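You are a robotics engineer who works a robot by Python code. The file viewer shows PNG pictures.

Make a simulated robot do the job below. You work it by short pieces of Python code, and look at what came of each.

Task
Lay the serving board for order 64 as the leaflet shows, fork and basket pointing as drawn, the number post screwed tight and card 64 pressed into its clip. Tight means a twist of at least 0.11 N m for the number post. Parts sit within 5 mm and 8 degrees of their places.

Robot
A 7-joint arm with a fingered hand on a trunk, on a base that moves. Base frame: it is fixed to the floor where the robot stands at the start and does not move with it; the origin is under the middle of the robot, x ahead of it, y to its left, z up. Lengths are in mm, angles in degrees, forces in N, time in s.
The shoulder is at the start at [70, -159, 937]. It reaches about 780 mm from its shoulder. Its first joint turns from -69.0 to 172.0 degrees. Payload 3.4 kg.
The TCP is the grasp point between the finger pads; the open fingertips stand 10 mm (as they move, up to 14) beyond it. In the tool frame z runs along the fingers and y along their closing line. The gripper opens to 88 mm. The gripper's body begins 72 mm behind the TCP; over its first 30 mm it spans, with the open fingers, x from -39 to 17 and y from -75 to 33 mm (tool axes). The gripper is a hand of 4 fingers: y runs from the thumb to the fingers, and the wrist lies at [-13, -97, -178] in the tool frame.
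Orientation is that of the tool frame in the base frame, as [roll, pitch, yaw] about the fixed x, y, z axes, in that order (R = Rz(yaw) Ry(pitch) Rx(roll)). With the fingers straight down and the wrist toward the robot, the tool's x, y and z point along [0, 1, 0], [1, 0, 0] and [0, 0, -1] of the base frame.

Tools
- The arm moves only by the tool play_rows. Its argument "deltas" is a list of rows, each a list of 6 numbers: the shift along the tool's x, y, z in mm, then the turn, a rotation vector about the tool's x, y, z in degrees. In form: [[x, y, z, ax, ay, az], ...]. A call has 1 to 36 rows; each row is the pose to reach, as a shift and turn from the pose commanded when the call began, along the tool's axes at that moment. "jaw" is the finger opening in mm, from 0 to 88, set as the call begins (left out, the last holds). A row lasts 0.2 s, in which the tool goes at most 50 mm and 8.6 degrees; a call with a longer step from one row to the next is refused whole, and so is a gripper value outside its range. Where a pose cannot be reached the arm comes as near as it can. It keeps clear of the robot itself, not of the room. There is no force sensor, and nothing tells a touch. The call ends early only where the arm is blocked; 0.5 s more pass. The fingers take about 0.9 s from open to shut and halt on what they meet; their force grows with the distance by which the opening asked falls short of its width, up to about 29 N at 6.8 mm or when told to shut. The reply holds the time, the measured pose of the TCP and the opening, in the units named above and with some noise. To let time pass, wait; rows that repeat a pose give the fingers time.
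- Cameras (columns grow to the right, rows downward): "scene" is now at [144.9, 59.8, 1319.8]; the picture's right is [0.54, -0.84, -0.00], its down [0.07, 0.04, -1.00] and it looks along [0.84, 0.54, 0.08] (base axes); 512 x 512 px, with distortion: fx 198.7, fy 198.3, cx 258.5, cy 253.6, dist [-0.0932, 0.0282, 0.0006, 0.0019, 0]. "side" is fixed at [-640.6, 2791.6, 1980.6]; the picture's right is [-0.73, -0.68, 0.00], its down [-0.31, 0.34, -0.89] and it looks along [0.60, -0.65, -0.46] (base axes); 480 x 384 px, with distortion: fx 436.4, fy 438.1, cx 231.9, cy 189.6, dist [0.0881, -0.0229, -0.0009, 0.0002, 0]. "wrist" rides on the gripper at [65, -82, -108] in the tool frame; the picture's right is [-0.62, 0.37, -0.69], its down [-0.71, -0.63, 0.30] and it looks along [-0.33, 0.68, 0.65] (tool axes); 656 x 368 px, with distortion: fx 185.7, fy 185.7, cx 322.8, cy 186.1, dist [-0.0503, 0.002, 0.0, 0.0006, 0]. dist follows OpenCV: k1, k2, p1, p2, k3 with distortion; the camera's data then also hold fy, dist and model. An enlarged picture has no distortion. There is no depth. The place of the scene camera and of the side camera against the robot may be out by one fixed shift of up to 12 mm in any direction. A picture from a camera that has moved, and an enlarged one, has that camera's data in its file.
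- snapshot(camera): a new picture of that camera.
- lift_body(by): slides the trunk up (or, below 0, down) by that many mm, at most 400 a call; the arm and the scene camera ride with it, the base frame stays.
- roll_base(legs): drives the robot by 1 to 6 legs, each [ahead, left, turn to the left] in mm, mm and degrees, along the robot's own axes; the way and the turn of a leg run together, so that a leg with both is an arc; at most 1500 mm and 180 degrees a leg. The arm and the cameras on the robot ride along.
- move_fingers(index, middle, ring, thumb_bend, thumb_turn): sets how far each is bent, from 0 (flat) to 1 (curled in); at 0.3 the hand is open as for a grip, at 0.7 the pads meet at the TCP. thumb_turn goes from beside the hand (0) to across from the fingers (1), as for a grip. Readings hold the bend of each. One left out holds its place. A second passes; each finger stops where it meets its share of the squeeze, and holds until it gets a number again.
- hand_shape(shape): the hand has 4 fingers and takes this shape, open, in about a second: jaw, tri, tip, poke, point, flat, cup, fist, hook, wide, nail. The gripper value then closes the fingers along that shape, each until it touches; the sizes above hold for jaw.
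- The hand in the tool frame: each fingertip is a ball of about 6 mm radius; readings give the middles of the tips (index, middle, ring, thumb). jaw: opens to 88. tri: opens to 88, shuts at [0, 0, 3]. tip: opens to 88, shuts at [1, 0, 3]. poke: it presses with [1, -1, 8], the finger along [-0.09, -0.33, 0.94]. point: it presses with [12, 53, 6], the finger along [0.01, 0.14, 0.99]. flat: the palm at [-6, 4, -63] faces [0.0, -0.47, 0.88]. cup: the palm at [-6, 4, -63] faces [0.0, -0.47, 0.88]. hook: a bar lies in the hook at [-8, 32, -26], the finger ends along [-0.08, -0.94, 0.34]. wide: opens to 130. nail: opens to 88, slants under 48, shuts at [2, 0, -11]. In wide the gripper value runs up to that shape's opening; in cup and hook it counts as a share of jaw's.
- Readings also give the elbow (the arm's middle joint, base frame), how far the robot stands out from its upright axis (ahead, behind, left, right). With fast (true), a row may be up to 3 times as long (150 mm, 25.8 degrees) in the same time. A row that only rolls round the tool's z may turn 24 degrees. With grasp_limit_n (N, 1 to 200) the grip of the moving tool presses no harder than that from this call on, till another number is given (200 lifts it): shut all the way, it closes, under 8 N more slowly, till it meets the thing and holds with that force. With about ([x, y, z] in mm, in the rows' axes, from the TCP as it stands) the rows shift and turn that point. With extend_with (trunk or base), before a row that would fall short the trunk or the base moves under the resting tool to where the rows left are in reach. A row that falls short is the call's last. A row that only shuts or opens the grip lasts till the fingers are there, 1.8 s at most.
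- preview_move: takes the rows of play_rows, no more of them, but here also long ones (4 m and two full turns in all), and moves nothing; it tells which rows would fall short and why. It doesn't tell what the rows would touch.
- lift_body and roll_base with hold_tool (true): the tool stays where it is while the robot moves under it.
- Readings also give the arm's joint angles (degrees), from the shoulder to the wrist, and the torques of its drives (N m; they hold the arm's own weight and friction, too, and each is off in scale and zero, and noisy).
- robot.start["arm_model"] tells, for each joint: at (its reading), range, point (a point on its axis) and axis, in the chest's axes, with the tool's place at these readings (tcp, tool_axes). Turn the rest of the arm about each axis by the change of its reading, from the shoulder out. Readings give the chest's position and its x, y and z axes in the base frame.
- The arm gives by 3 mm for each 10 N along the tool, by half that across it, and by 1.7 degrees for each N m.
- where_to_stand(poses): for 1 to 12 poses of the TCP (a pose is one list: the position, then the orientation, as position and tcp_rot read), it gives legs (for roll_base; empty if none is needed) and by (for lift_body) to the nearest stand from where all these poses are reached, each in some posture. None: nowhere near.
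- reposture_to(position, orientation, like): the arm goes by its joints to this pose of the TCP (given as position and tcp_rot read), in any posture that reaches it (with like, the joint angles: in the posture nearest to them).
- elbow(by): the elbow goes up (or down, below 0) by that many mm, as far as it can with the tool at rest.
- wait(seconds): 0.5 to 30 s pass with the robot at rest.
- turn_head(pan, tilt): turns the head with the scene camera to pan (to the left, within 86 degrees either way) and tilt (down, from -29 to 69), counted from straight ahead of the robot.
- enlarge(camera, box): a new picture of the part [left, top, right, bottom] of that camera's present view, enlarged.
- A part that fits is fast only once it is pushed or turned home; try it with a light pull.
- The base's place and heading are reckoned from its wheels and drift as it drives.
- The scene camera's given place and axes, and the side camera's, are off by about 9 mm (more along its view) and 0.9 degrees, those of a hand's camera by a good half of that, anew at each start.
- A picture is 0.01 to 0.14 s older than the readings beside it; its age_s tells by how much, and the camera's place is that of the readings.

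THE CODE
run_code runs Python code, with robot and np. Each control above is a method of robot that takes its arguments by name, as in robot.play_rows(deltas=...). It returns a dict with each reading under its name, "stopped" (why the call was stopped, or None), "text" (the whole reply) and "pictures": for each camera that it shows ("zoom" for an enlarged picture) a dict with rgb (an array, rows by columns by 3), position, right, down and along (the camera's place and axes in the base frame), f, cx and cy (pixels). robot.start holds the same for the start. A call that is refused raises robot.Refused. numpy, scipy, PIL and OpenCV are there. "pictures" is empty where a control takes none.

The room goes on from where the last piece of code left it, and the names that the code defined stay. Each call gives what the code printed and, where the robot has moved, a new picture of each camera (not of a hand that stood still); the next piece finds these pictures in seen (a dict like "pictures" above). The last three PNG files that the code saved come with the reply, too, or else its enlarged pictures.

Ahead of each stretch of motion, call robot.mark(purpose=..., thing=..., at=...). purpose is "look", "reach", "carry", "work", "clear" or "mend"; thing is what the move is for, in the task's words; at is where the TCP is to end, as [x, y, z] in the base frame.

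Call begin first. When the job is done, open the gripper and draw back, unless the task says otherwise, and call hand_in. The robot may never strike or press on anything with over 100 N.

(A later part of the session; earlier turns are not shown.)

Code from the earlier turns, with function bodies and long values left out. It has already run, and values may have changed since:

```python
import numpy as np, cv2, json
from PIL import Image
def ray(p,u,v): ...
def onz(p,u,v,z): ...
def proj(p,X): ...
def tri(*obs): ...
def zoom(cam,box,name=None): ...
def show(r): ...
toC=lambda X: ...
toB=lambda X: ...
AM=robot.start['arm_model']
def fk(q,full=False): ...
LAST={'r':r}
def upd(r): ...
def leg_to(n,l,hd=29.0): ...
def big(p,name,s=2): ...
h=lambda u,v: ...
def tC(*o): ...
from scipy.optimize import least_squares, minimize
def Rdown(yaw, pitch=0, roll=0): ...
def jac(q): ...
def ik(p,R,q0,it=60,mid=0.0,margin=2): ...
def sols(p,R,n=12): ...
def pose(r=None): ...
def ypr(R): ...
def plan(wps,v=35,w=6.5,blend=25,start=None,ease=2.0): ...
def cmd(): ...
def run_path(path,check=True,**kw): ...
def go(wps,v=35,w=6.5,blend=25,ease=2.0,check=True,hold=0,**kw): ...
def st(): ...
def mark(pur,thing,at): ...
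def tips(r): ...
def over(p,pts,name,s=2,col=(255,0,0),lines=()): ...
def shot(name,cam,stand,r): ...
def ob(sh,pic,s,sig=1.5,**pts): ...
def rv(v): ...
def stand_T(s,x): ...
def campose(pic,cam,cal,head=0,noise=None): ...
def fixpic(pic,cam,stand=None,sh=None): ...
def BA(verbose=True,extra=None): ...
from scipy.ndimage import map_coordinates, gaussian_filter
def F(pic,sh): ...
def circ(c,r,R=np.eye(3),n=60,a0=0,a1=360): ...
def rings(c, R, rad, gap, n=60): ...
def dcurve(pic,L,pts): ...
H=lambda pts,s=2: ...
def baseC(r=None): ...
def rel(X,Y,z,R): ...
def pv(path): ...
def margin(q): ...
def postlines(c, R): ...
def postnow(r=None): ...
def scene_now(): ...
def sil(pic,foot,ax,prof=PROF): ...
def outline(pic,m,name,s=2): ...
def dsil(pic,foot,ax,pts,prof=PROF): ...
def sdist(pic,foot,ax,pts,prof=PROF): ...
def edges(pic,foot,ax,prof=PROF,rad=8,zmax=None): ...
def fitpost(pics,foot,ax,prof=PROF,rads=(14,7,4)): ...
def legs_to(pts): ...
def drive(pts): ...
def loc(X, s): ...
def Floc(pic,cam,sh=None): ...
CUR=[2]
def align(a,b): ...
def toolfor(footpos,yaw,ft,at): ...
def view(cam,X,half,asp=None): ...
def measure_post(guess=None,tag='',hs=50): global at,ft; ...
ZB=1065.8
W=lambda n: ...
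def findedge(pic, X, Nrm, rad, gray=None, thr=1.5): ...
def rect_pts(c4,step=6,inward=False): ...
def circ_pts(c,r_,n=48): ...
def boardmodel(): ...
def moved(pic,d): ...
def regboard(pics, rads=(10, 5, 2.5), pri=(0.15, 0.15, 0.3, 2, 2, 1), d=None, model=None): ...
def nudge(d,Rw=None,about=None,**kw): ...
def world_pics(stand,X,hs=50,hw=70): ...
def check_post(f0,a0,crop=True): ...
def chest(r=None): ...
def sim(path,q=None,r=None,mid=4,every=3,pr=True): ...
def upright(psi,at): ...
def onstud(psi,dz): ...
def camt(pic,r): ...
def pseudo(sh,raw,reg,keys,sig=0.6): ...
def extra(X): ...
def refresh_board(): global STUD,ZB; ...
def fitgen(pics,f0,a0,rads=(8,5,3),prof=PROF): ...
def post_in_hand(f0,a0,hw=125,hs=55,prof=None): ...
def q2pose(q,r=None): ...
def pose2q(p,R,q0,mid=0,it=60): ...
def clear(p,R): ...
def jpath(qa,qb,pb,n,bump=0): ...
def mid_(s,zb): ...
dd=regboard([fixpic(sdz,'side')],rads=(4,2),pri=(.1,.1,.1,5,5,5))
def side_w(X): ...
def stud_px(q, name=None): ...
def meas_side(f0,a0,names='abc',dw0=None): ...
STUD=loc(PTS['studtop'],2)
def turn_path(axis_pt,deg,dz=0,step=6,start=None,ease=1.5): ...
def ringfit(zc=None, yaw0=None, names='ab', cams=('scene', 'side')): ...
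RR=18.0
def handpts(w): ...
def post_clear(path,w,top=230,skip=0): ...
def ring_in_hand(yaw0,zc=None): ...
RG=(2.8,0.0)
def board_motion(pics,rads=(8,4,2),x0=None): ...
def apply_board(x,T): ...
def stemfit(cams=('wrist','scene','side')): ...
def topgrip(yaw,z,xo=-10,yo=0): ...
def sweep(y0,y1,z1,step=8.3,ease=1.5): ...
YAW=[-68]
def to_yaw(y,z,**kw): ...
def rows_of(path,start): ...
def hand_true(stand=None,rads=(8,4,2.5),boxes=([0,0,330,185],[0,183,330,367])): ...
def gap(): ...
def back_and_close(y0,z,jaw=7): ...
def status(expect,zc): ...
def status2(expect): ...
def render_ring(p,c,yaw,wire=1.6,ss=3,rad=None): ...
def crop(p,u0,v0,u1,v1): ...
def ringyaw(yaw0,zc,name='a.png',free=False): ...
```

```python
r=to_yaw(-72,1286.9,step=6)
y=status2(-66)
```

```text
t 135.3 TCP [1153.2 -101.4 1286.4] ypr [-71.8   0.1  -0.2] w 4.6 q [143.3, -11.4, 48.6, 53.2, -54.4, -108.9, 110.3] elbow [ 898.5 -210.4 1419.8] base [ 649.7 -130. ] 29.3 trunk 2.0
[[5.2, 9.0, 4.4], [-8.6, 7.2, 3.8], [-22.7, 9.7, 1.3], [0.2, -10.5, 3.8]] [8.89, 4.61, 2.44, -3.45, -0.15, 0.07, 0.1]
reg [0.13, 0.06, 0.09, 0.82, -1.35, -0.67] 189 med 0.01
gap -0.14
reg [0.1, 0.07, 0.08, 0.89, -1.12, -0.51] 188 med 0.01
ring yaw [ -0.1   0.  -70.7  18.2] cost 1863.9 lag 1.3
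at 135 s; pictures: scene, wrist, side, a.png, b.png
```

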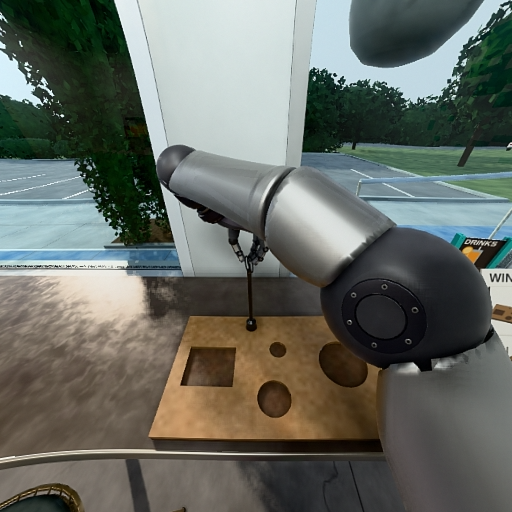

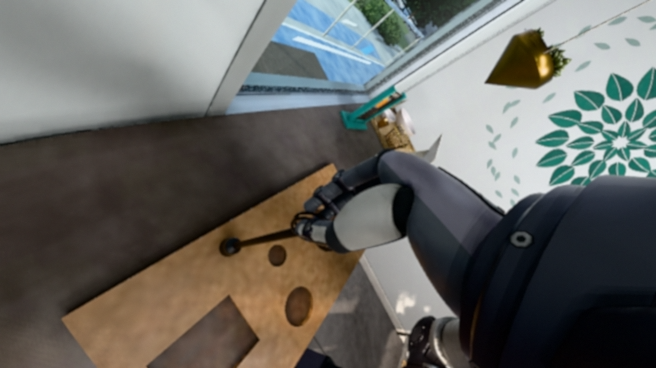

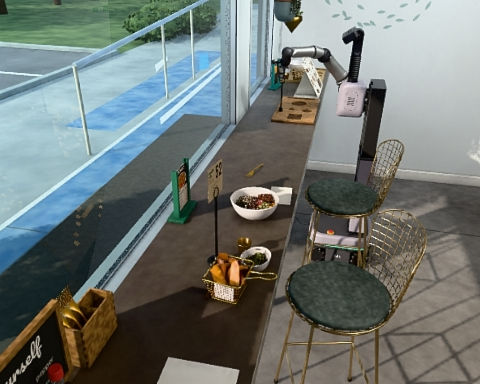

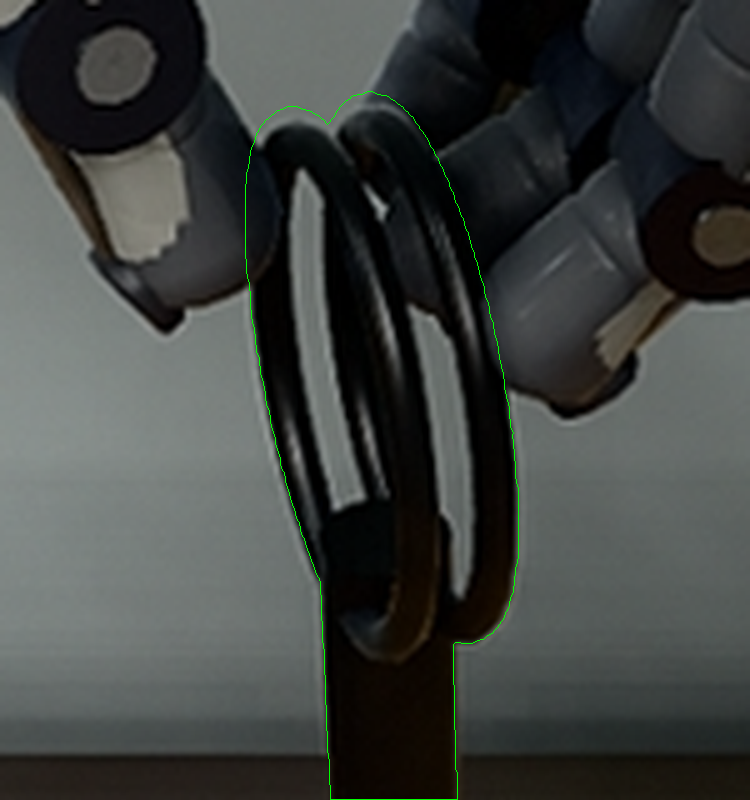

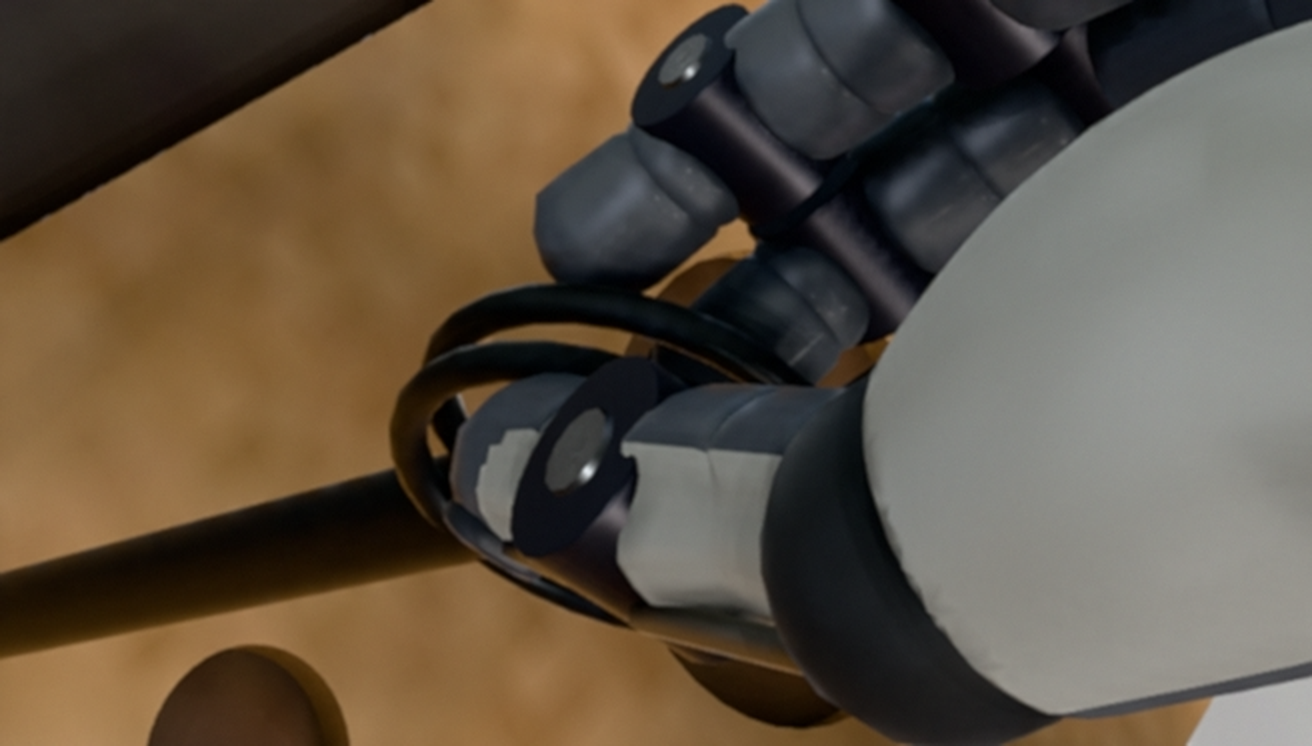

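```python
r=back_and_close(110,1287.3)
mark('work','number post',topgrip(-10,1287.0)[0])
hist=[]
def wr_state():
    q=zoom('wrist',[255,185,375,253]);return q
def step_to(y):
    r=to_yaw(y,1287.0,step=6);ftp=np.array(r['fingertips']);x=ringyaw(y+4,ZB+205.0);lag=(x[2]-y+90)%180-90
    hist.append((y,x[2],lag));print('   spread',(ftp[2,1]-ftp[3,1]).round(1),ftp.tolist(),r['joint torques']);return lag,ftp[2,1]-ftp[3,1]
for y in (72,40,8):
    lag,sp=step_to(y)
    if lag>10 or sp>23: break
big(wr_state(),'b.png');gap()
```

```text
t 147.0 TCP [1133.  -100.  1286.8] ypr [72.1  0.2 -0.1] w 4.5 q [125.8, 30.0, 85.3, 80.5, -49.8, -72.7, -18.1] elbow [ 932.3 -403.9 1363.3] base [ 649.7 -130. ] 29.3 trunk 2.0
reg [0.02, 0.04, 0.02, 0.41, -0.3, -0.27] 253 med 0.02
ring yaw [-0.4  0.2 77.1 18.4] cost 1396.2 lag 5.1
   spread 18.1 [[5.2, 7.7, 4.6], [-8.9, 6.9, 2.3], [-22.6, 7.3, 0.6], [0.0, -10.8, 3.7]] [9.63, -0.48, 7.43, -1.42, 0.3, 0.2, 0.14]
t 148.8 TCP [1136.8  -97.  1285.8] ypr [40.2  0.   0.2] w 4.3 q [137.8, 29.3, 73.9, 90.2, -61.2, -64.2, 20.3] elbow [ 901.8 -401.4 1400. ] base [ 649.7 -130. ] 29.3 trunk 2.0
reg [-0.0, 0.03, 0.03, 0.32, -0.15, -0.24] 253 med 0.02
ring yaw [-0.4 -0.7 46.6 17.8] cost 1340.4 lag 6.6
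   spread 19.5 [[5.2, 7.7, 4.6], [-8.9, 6.9, 2.3], [-23.6, 8.7, 1.4], [0.0, -10.8, 3.7]] [9.48, -0.4, 7.3, -2.22, 0.09, 0.54, 0.13]
t 150.6 TCP [1141.2  -94.6 1287.3] ypr [8.3 0.1 0.1] w 4.3 q [147.6, 20.2, 64.3, 90.8, -67.3, -68.3, 55.8] elbow [ 877.1 -358.9 1436.9] base [ 649.7 -130. ] 29.3 trunk 2.0
reg [0.0, 0.02, 0.03, 0.32, -0.24, -0.25] 253 med 0.02
ring yaw [-0.1 -2.6 11.9 16.3] cost 1320.3 lag 3.9
   spread 19.5 [[5.2, 7.7, 4.6], [-8.9, 6.9, 2.3], [-23.6, 8.7, 1.4], [0.0, -10.8, 3.7]] [8.96, -0.24, 6.59, -3.07, 0.11, 0.41, 0.15]
reg [-0.0, 0.02, 0.03, 0.29, -0.19, -0.26] 253 med 0.02
gap -0.37
at 151 s; pictures: scene, wrist, side, a.png, b.png
```

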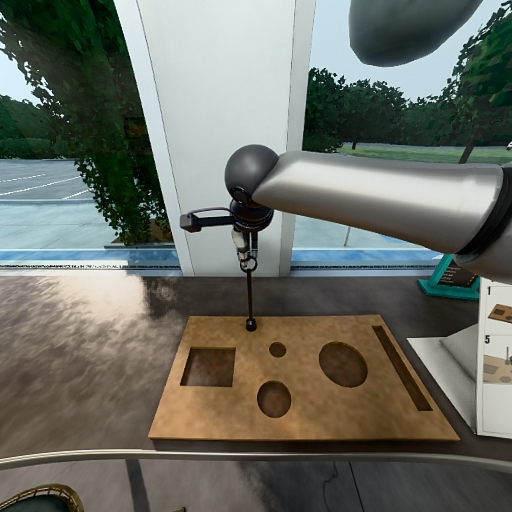

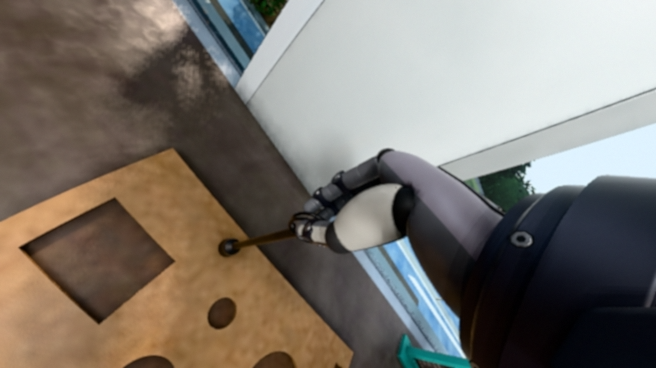

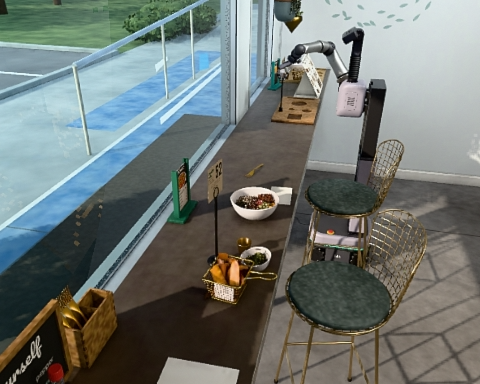

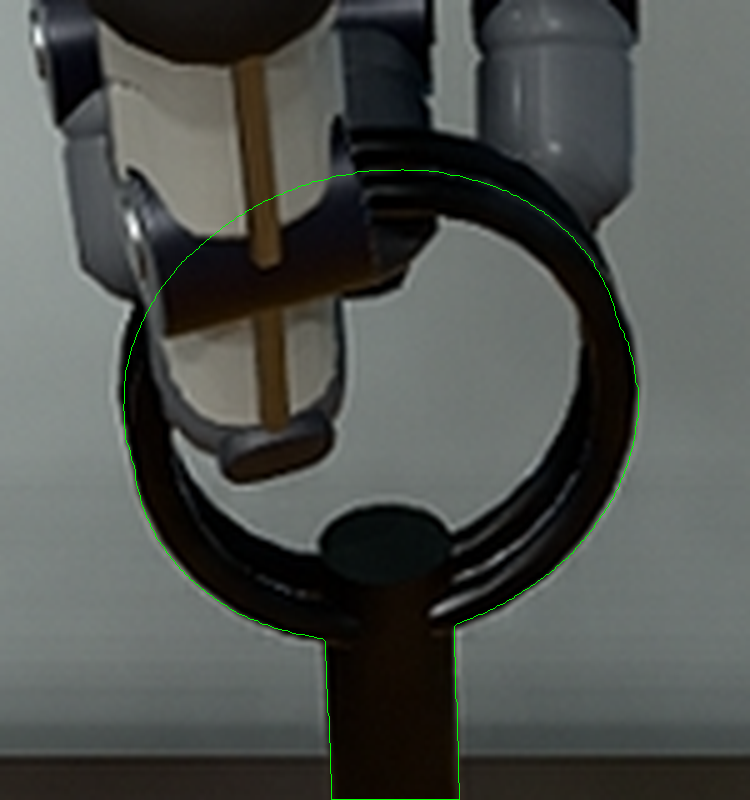

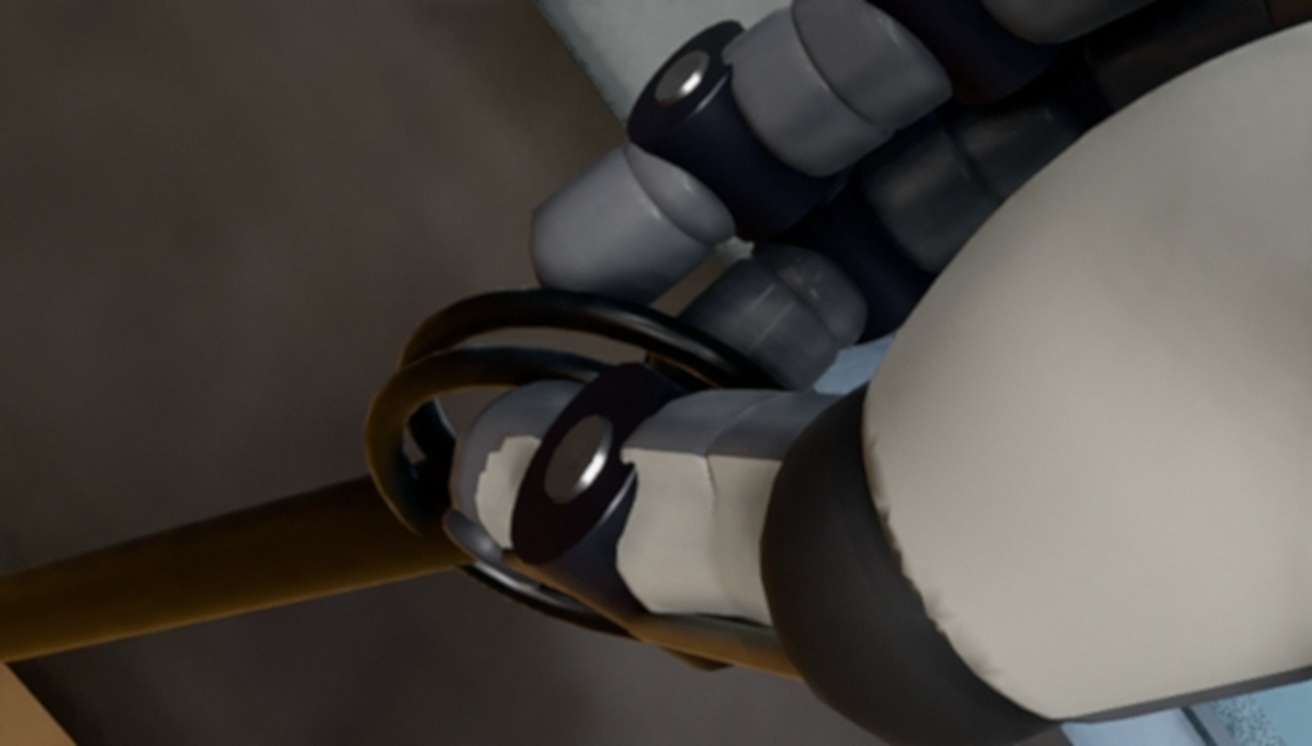

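```python
for y in (-14,-36,-56,-74):
    lag,sp=step_to(y)
    if lag>9 or sp>22.5: break
big(wr_state(),'b.png');gap()
```

```text
t 152.2 TCP [1144.1  -95.8 1287.6] ypr [-13.7   0.   -0.1] w 5.7 q [150.7, 11.4, 59.6, 86.0, -66.3, -76.4, 75.2] elbow [ 873.  -318.7 1450.5] base [ 649.7 -130. ] 29.3 trunk 2.0
reg [0.04, 0.02, 0.03, 0.3, -0.56, -0.24] 253 med 0.01
ring yaw [-0.1 -2.2  2.2 16.5] cost 1514.4 lag 16.2
   spread 22.7 [[5.2, 7.7, 4.6], [-8.9, 6.9, 2.3], [-24.0, 11.3, 0.7], [-0.4, -11.4, 2.2]] [8.58, 1.29, 5.42, -3.38, -0.01, 0.41, 0.18]
reg [0.03, 0.02, 0.04, 0.31, -0.56, -0.24] 253 med 0.01
gap -0.32
at 152 s; pictures: scene, wrist, side, a.png, b.png
```

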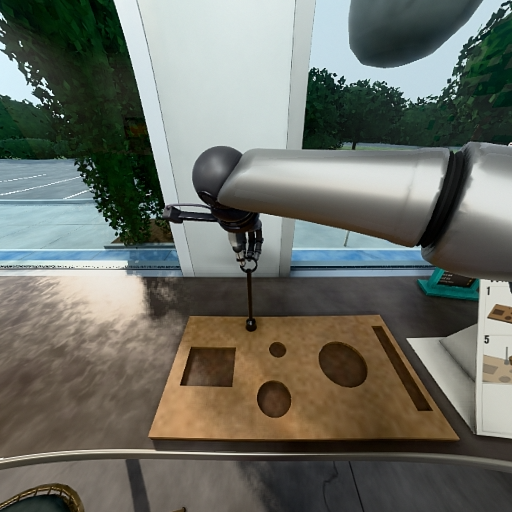

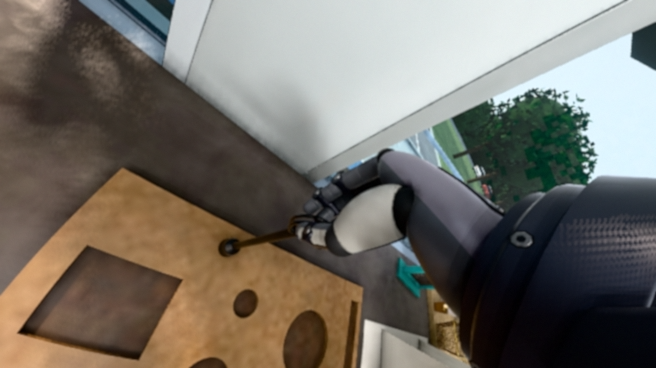

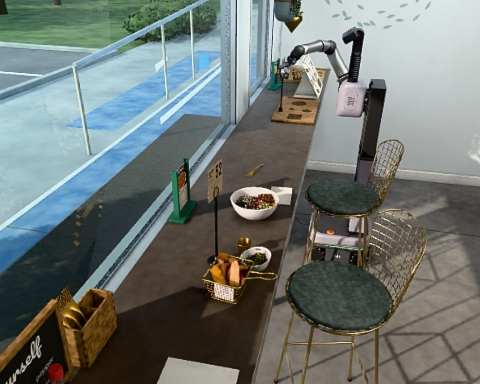

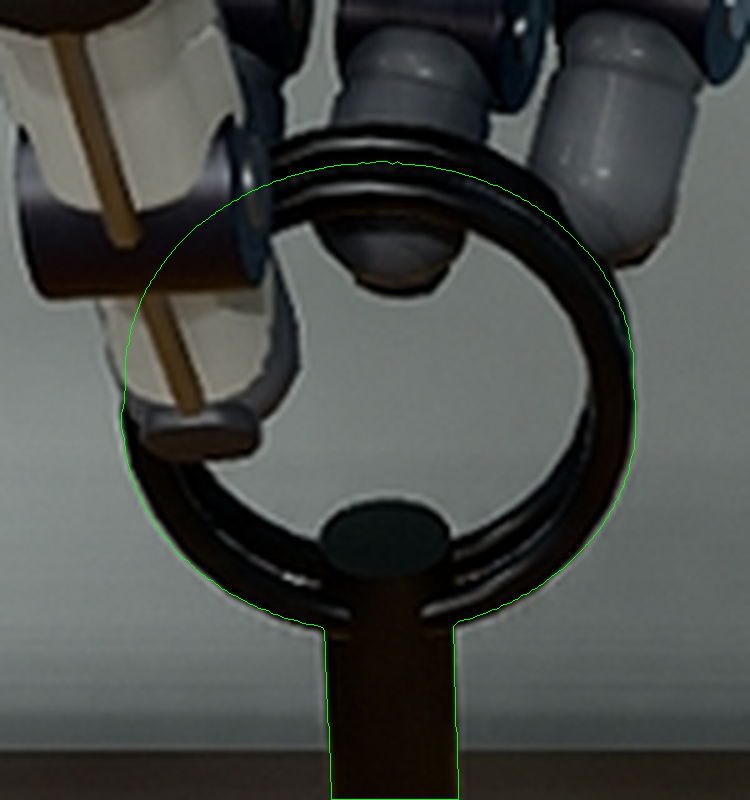

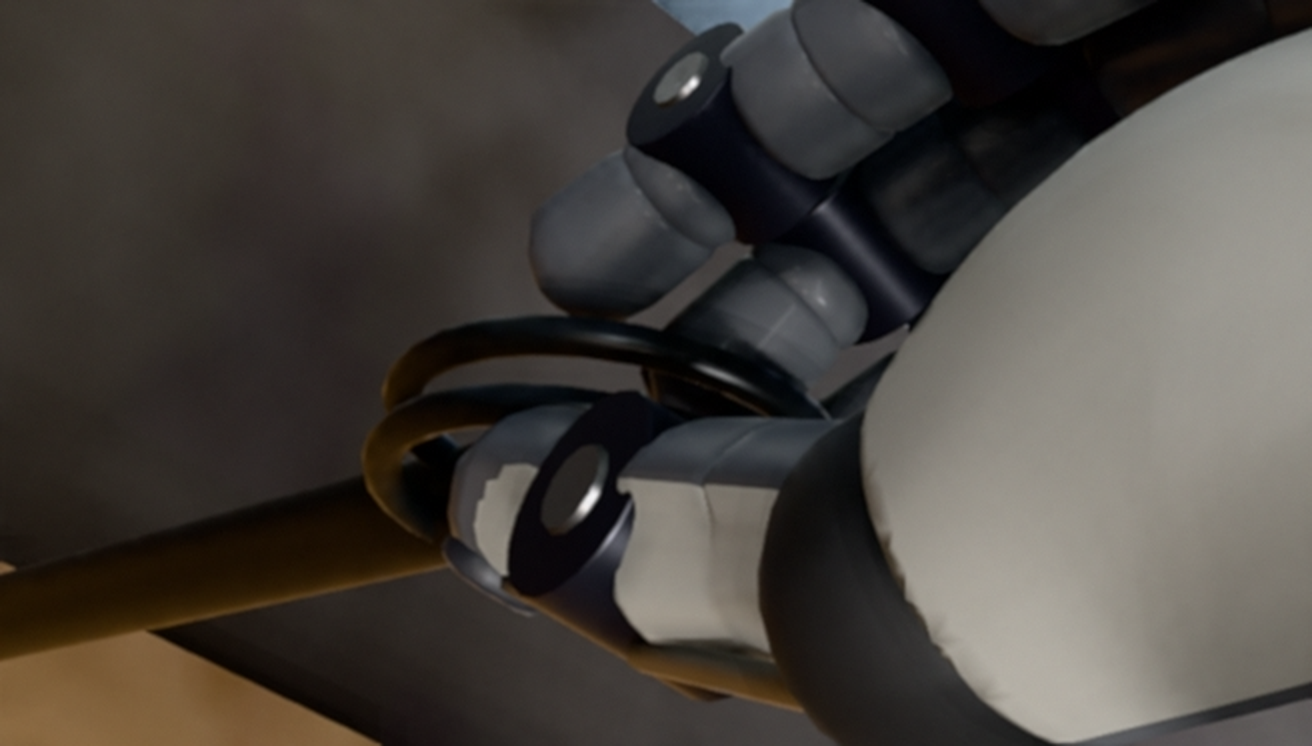

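```python
def torques(n=3):
    T=np.array([LAST['r']['joint torques']]+[upd(robot.wait(seconds=0.5))['joint torques'] for _ in range(n)]);print('torques',T.mean(0).round(3).tolist(),'q7',T[:,6].tolist());return T.mean(0)
T1=torques(2)
lag,sp=step_to(-23)
T2=torques(2);print(LAST['r']['fingertips'])
big(wr_state(),'b.png')
```

```text
torques [8.33, 1.917, 5.67, -3.28, -0.083, 0.477, 0.16] q7 [0.18, 0.15, 0.15]
t 154.3 TCP [1145.5  -96.7 1287.4] ypr [-22.9   0.1  -0.1] w 6.2 q [150.7, 7.8, 58.4, 82.5, -65.2, -81.1, 81.9] elbow [ 872.8 -304.2 1455.1] base [ 649.7 -130. ] 29.3 trunk 2.0
reg [-0.02, 0.04, 0.02, 0.52, 0.02, -0.28] 253 med 0.02
ring yaw [ 0.  -2.1  2.2 16.5] cost 1463.3 lag 25.2
   spread 24.1 [[5.2, 7.7, 4.6], [-9.5, 8.6, 2.8], [-24.0, 11.3, 0.7], [-1.9, -12.8, 3.5]] [7.7, 1.88, 5.07, -3.57, -0.22, 0.67, 0.21]
torques [7.903, 1.987, 5.28, -3.423, -0.197, 0.74, 0.187] q7 [0.21, 0.17, 0.18]
[[5.2, 7.7, 4.6], [-8.4, 7.0, 2.5], [-22.9, 9.6, 0.6], [-1.9, -12.8, 3.5]]
at 155 s; pictures: scene, wrist, side, a.png, b.png
```

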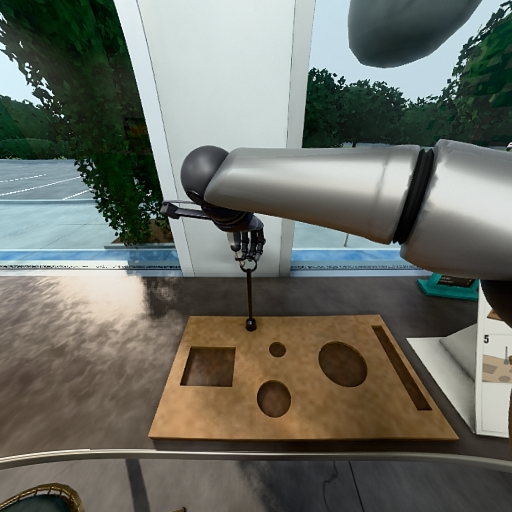

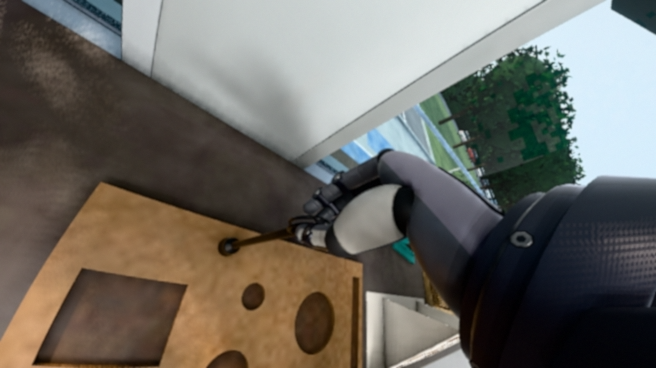

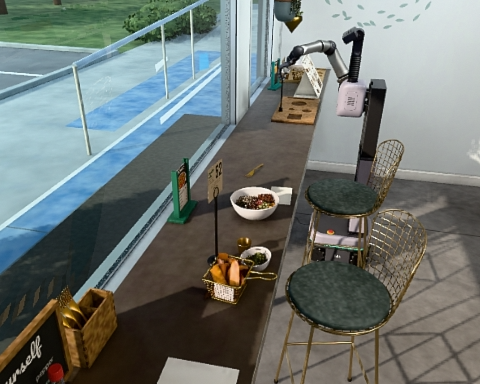

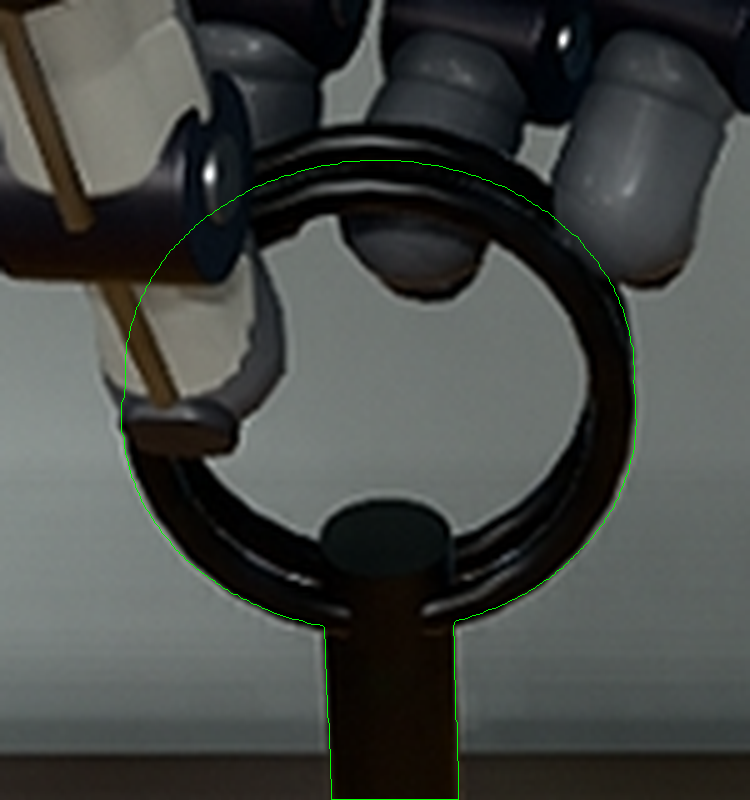

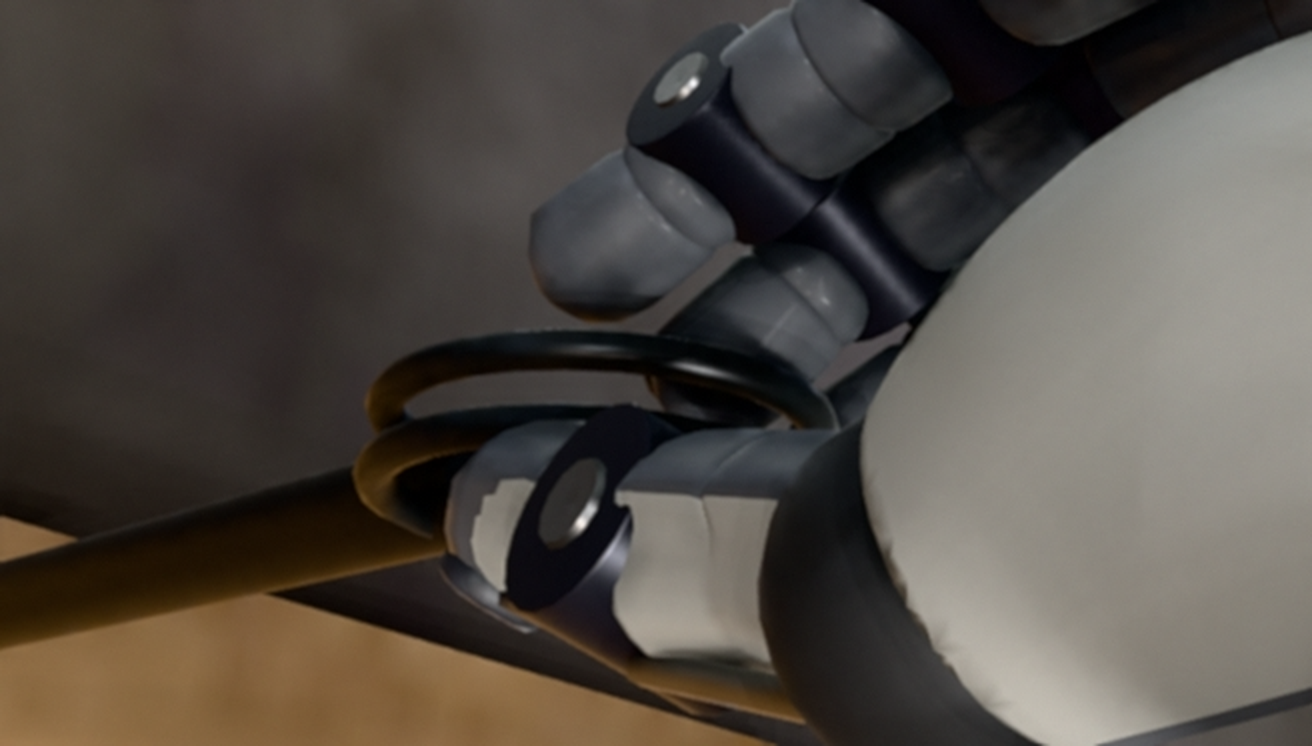

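```python
mark('work','number post',topgrip(-4,1283,-11.5)[0])
r=go([topgrip(-4,1283.2,-11.5)],v=4,w=6,ease=1,jaw=20);YAW[0]=-4
T0=torques(2)
r=upd(robot.play_rows(deltas=[[0,0,0,0,0,0]],jaw=0,grasp_limit_n=22));st();print(r['fingertips'])
T1=torques(2)
def wrench(T,T0,pt=None):
    q=np.array(LAST['r']['joint angles']);p,R,pts,axs=fk(q,True);c=p+R@np.array([-11.5,0,3]) if pt is None else p+R@np.array(pt)
    J=np.vstack([(np.cross(axs,c-pts)@R).T/1000,(axs@R).T]).T   # joint torque per tool-frame wrench
    sg=np.array([.35,.45,.3,.15,.08,.07,.015]);pri=np.array([8,8,8,.06,.06,1])
    A=np.vstack([J/sg[:,None],np.diag(1/pri)]);b=np.r_[(T-T0)/sg,np.zeros(6)]
    w=np.linalg.lstsq(A,b,rcond=None)[0];print('force',w[:3].round(1),'torque',w[3:].round(3).tolist(),'sd',np.sqrt(np.diag(np.linalg.inv(A.T@A))).round(2).tolist());return w
wrench(T1,T0);ringyaw(2,ZB+205);big(wr_state(),'b.png')
```

```text
t 157.5 TCP [1144.6  -93.8 1282.5] ypr [-3.9  0.  -0.2] w 17.7 q [149.5, 14.9, 61.0, 88.7, -67.2, -71.8, 67.5] elbow [ 875.4 -333.9 1447.2] base [ 649.7 -130. ] 29.3 trunk 2.0
torques [8.187, 1.71, 5.243, -3.287, -0.313, 0.263, 0.06] q7 [0.05, 0.07, 0.06]
t 159.8 TCP [1141.8  -90.2 1282.7] ypr [-3.8  0.1  0. ] w 1.8 q [149.5, 14.9, 61.1, 88.9, -67.2, -71.7, 67.5] elbow [ 875.4 -333.9 1447.2] base [ 649.7 -130. ] 29.3 trunk 2.0
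[[5.2, 4.4, 2.8], [-8.8, 1.7, 0.8], [-23.2, 7.0, -0.2], [-0.8, -6.7, 1.8]]
torques [9.107, 3.723, 4.39, -4.237, -1.127, 0.273, 0.1] q7 [0.07, 0.13, 0.1]
Traceback (most recent call last):
  File "code73", line 12, in <module>
    wrench(T1,T0);ringyaw(2,ZB+205);big(wr_state(),'b.png')
    ~~~~~~^^^^^^^
  File "code73", line 7, in wrench
    q=np.array(LAST['r']['joint angles']);p,R,pts,axs=fk(q,True);c=p+R@np.array([-11.5,0,3]) if pt is None else p+R@np.array(pt)
                                                      ~~^^^^^^^^
  File "code4", line 22, in fk
    p=R@T0+t;Rt=R@R0
      ~^~~
ValueError: matmul: Input operand 1 has a mismatch in its core dimension 0, with gufunc signature (n?,k),(k,m?)->(n?,m?) (size 7 is different from 3)
at 161 s; pictures: scene, wrist, side
```

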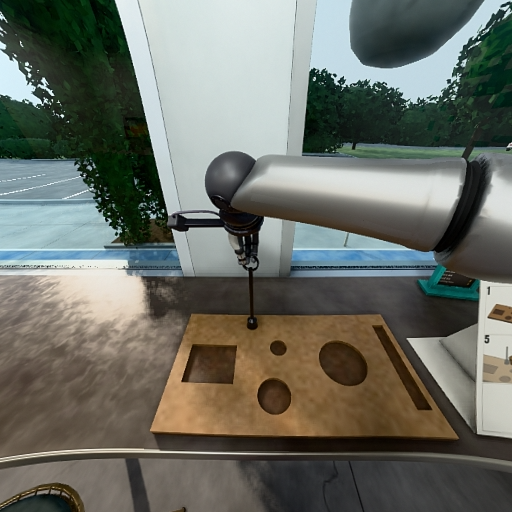

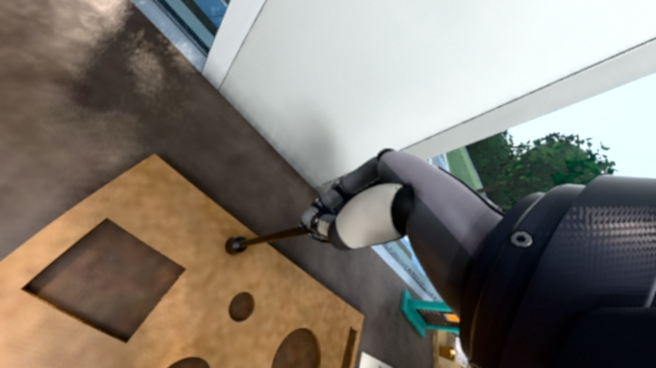

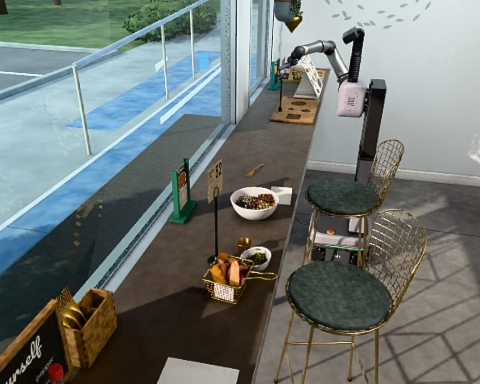

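```python
TQ0=T0;TQ1=T1;T0=np.array(AM['tcp'])
wrench(TQ1,TQ0)
s2=fixpic(zoom('scene',[140,290,470,460]),'scene',2);xm,T=board_motion([s2],rads=(12,8,4,2))
sd2=zoom('side',[262,62,342,126]);xm2,T=board_motion([moved(fixpic(sd2,'side'),dd)],rads=(12,8,4,2))
big(sd2,'a.png');big(wr_state(),'b.png');big(view('scene',STUD+[0,0,205],43),'c.png')
```

```text
force [-1.5  3.1 -1.6] torque [-0.031, 0.018, 0.087] sd [0.41, 0.53, 0.51, 0.06, 0.06, 0.04]
board moved [3.58, -0.24, -0.73, 0.32] med 0.08 248
board moved [3.24, -0.31, -0.7, 0.0] med 0.03 228
at 161 s; pictures: a.png, b.png, c.png
```

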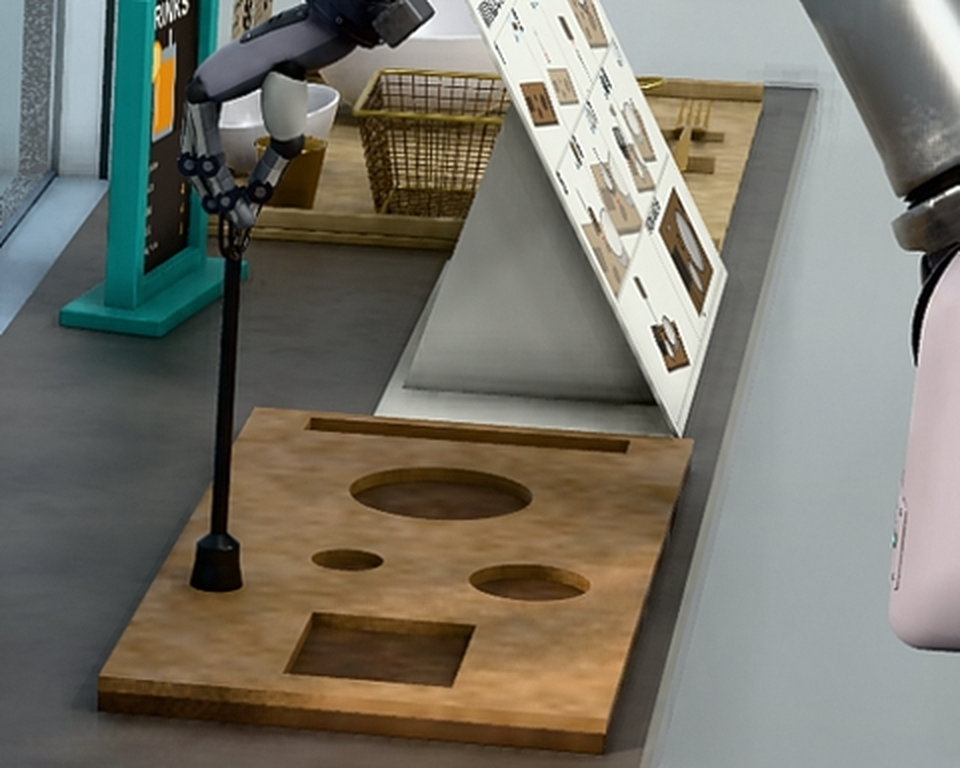

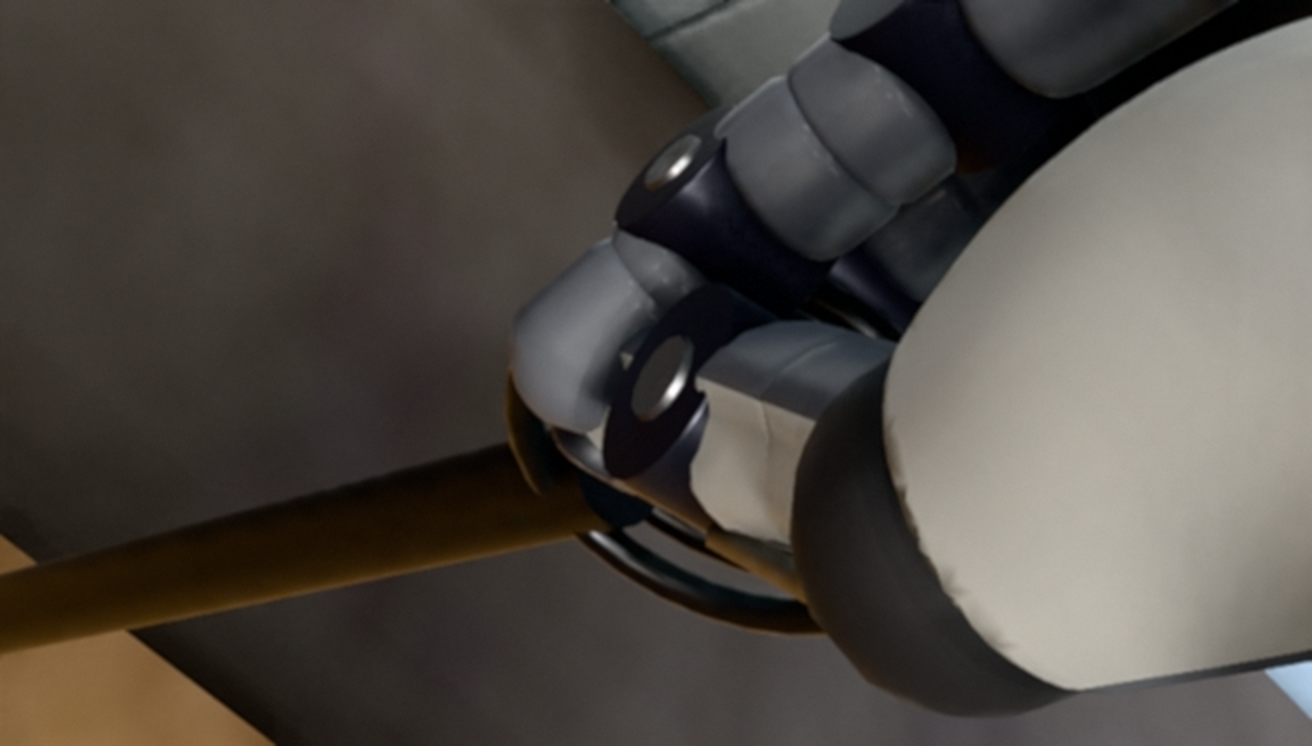

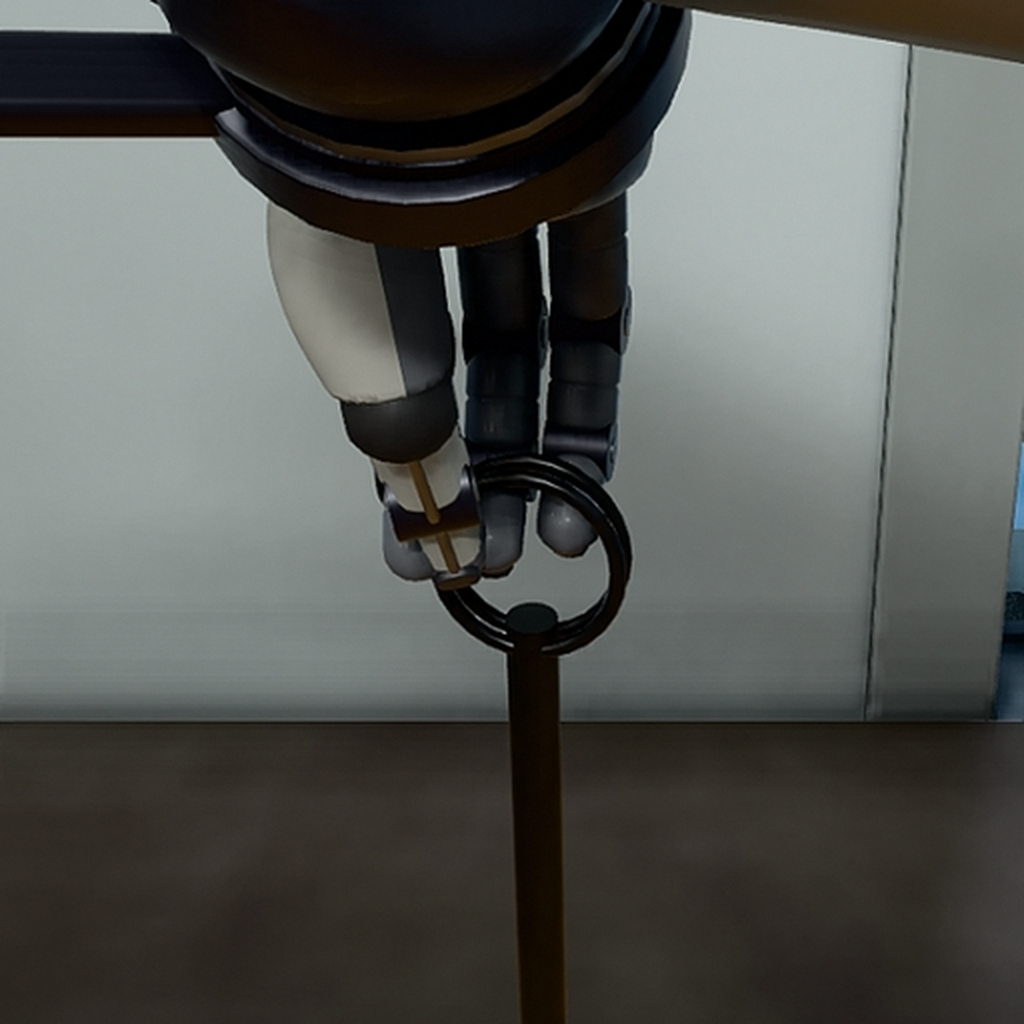

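```python
r=upd(robot.play_rows(deltas=[[0,0,0,0,0,0]],jaw=26));st()
s2=fixpic(zoom('scene',[140,290,470,460]),'scene',2);xm,T=board_motion([s2],rads=(12,8,4,2))
sd2=zoom('side',[262,62,342,126]);xm2,T2_=board_motion([moved(fixpic(sd2,'side'),dd)],rads=(12,8,4,2))
apply_board((xm+xm2)/2,T);print('stud',STUD,cmd()[0]);AXC=STUD+[-0.8,-1.6,0]
x=ringyaw(2,ZB+205,free=True);big(wr_state(),'b.png')
```

```text
t 162.0 TCP [1143.6  -93.1 1282.1] ypr [-4.   0.1 -0.1] w 24.2 q [149.5, 14.9, 61.0, 88.7, -67.3, -71.8, 67.5] elbow [ 875.4 -336.4 1447.2] base [ 649.8 -130. ] 29.3 trunk 2.0
board moved [3.95, -0.26, -0.82, 0.4] med 0.09 248
board moved [3.69, -0.42, -0.79, 0.0] med 0.02 228
stud [1148.1 -106.9 1080. ] [1142.8  -95.2 1283.2]
reg [0.01, 0.01, 0.02, 0.02, -0.35, -0.37] 253 med 0.01
ring yaw [  0.2  -0.8 -10.5  17.6] cost 5336.7 lag -6.5
at 162 s; pictures: scene, wrist, side, a.png, b.png
```

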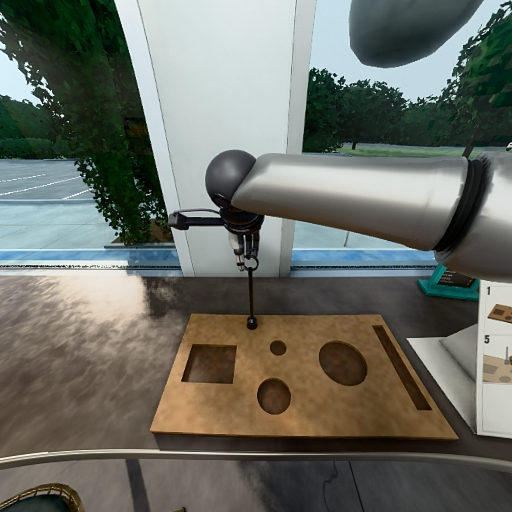

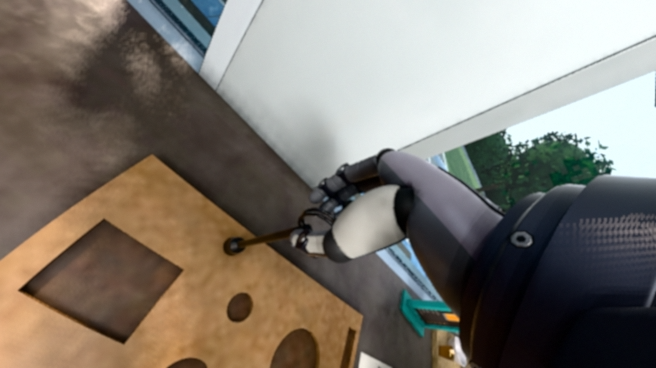

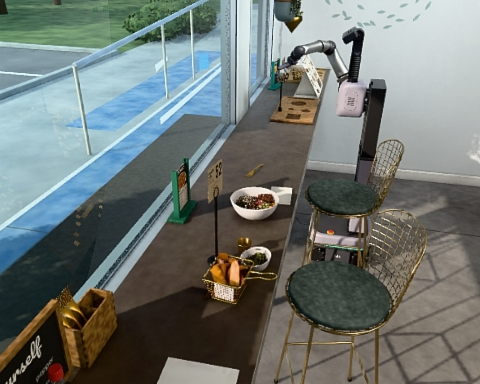

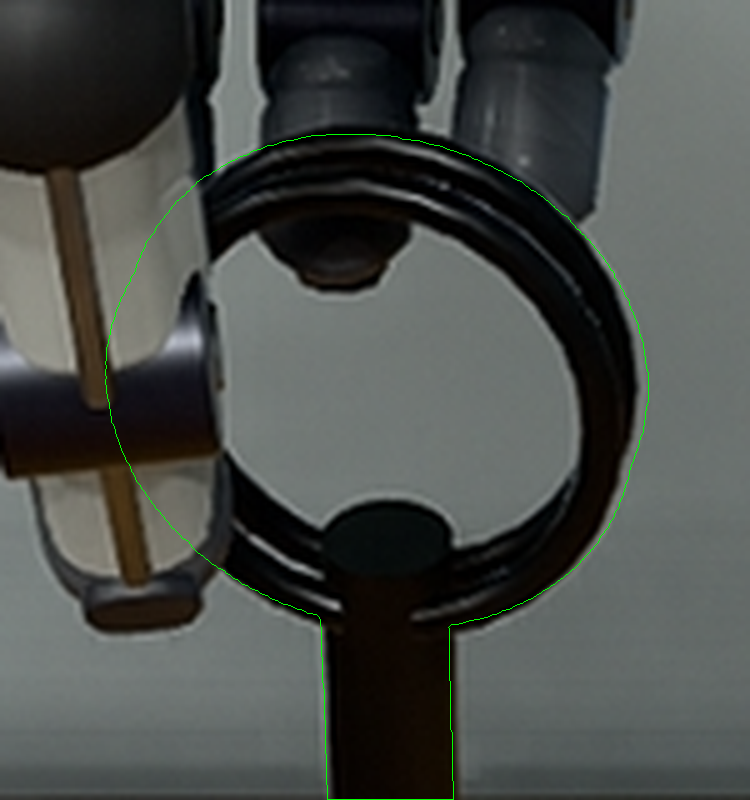

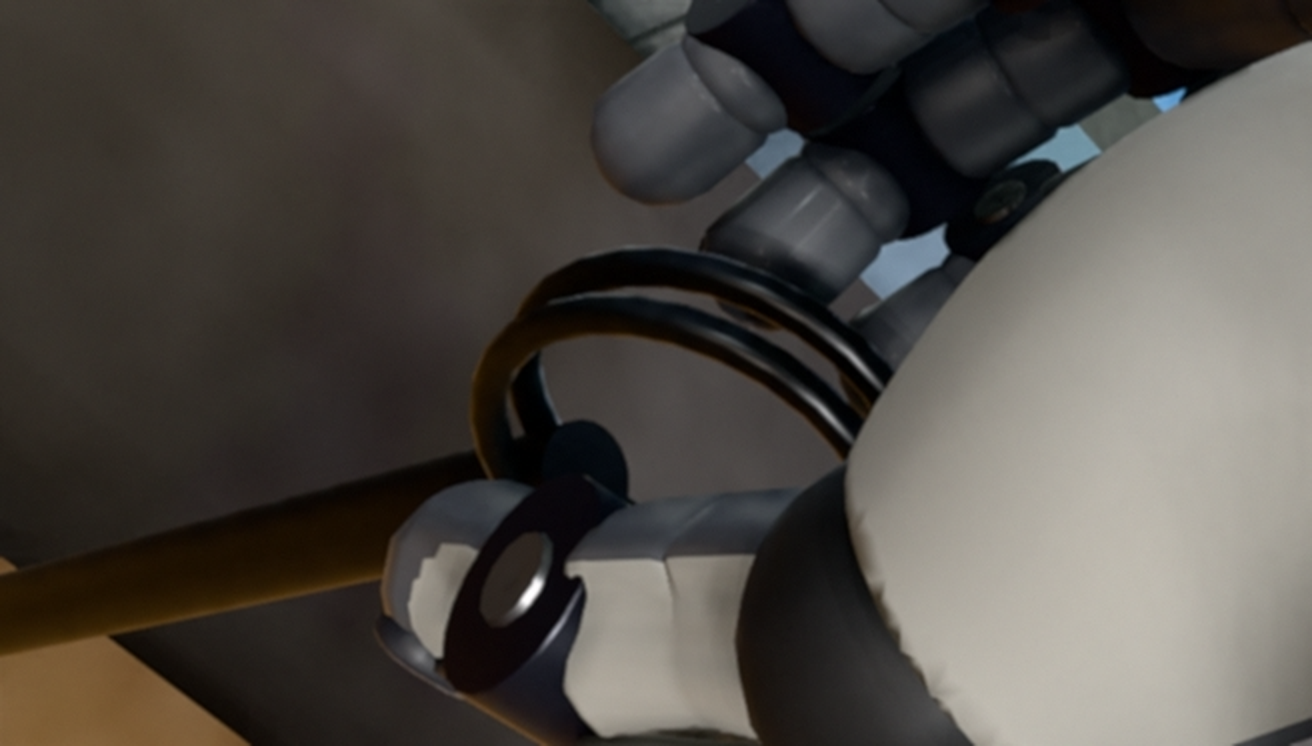

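```python
print('board yaw',np.degrees(np.arctan2(*(W('bNR')-W('bNL'))[:2]*[1,-1])))
r=go([topgrip(-22,1282.8,-11.5)],v=4,w=6,ease=1);YAW[0]=-22
ringyaw(-10,ZB+205,'c.png')
TQ0=torques(4)
def close_to(j,n=3):
    r=upd(robot.play_rows(deltas=[[0,0,0,0,0,0]],jaw=j));print('jaw',j,r['width'],r['fingertips'],pose()[0]);Tq=torques(n);w=wrench(Tq,TQ0);x=ringyaw(-10,ZB+205);return w
w=close_to(8);big(wr_state(),'b.png')
```

```text
board yaw -1.0174475994374155
t 163.6 TCP [1152.4  -96.  1282.2] ypr [-22.2  -0.2  -0.1] w 23.7 q [150.3, 7.4, 57.2, 82.2, -65.3, -79.5, 81.1] elbow [ 875.2 -297.7 1450.1] base [ 649.7 -130. ] 29.3 trunk 2.0
reg [0.02, 0.0, 0.02, -0.06, -0.34, -0.37] 253 med 0.01
ring yaw [-0.1 -2.  -9.4 16.7] cost 774.5 lag 12.6
torques [8.496, 3.13, 4.498, -3.378, -0.344, 0.112, 0.056] q7 [0.02, 0.06, 0.07, 0.06, 0.07]
jaw 8 8.7 [[5.3, 6.3, 1.9], [-9.2, 8.6, 3.0], [-24.4, 12.3, 0.9], [-0.1, -9.5, 1.9]] [1149.9  -94.6 1282.3]
torques [8.352, 3.968, 3.333, -3.562, -0.735, 0.062, 0.112] q7 [0.15, 0.13, 0.09, 0.08]
force [-0.5  2.6  0.7] torque [-0.003, 0.014, 0.077] sd [0.43, 0.51, 0.5, 0.06, 0.06, 0.04]
reg [0.02, 0.0, 0.02, -0.08, -0.42, -0.41] 253 med 0.03
ring yaw [ -0.3  -1.6 -10.2  17. ] cost 486.9 lag 11.8
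at 168 s; pictures: scene, wrist, side, c.png, a.png, b.png
```

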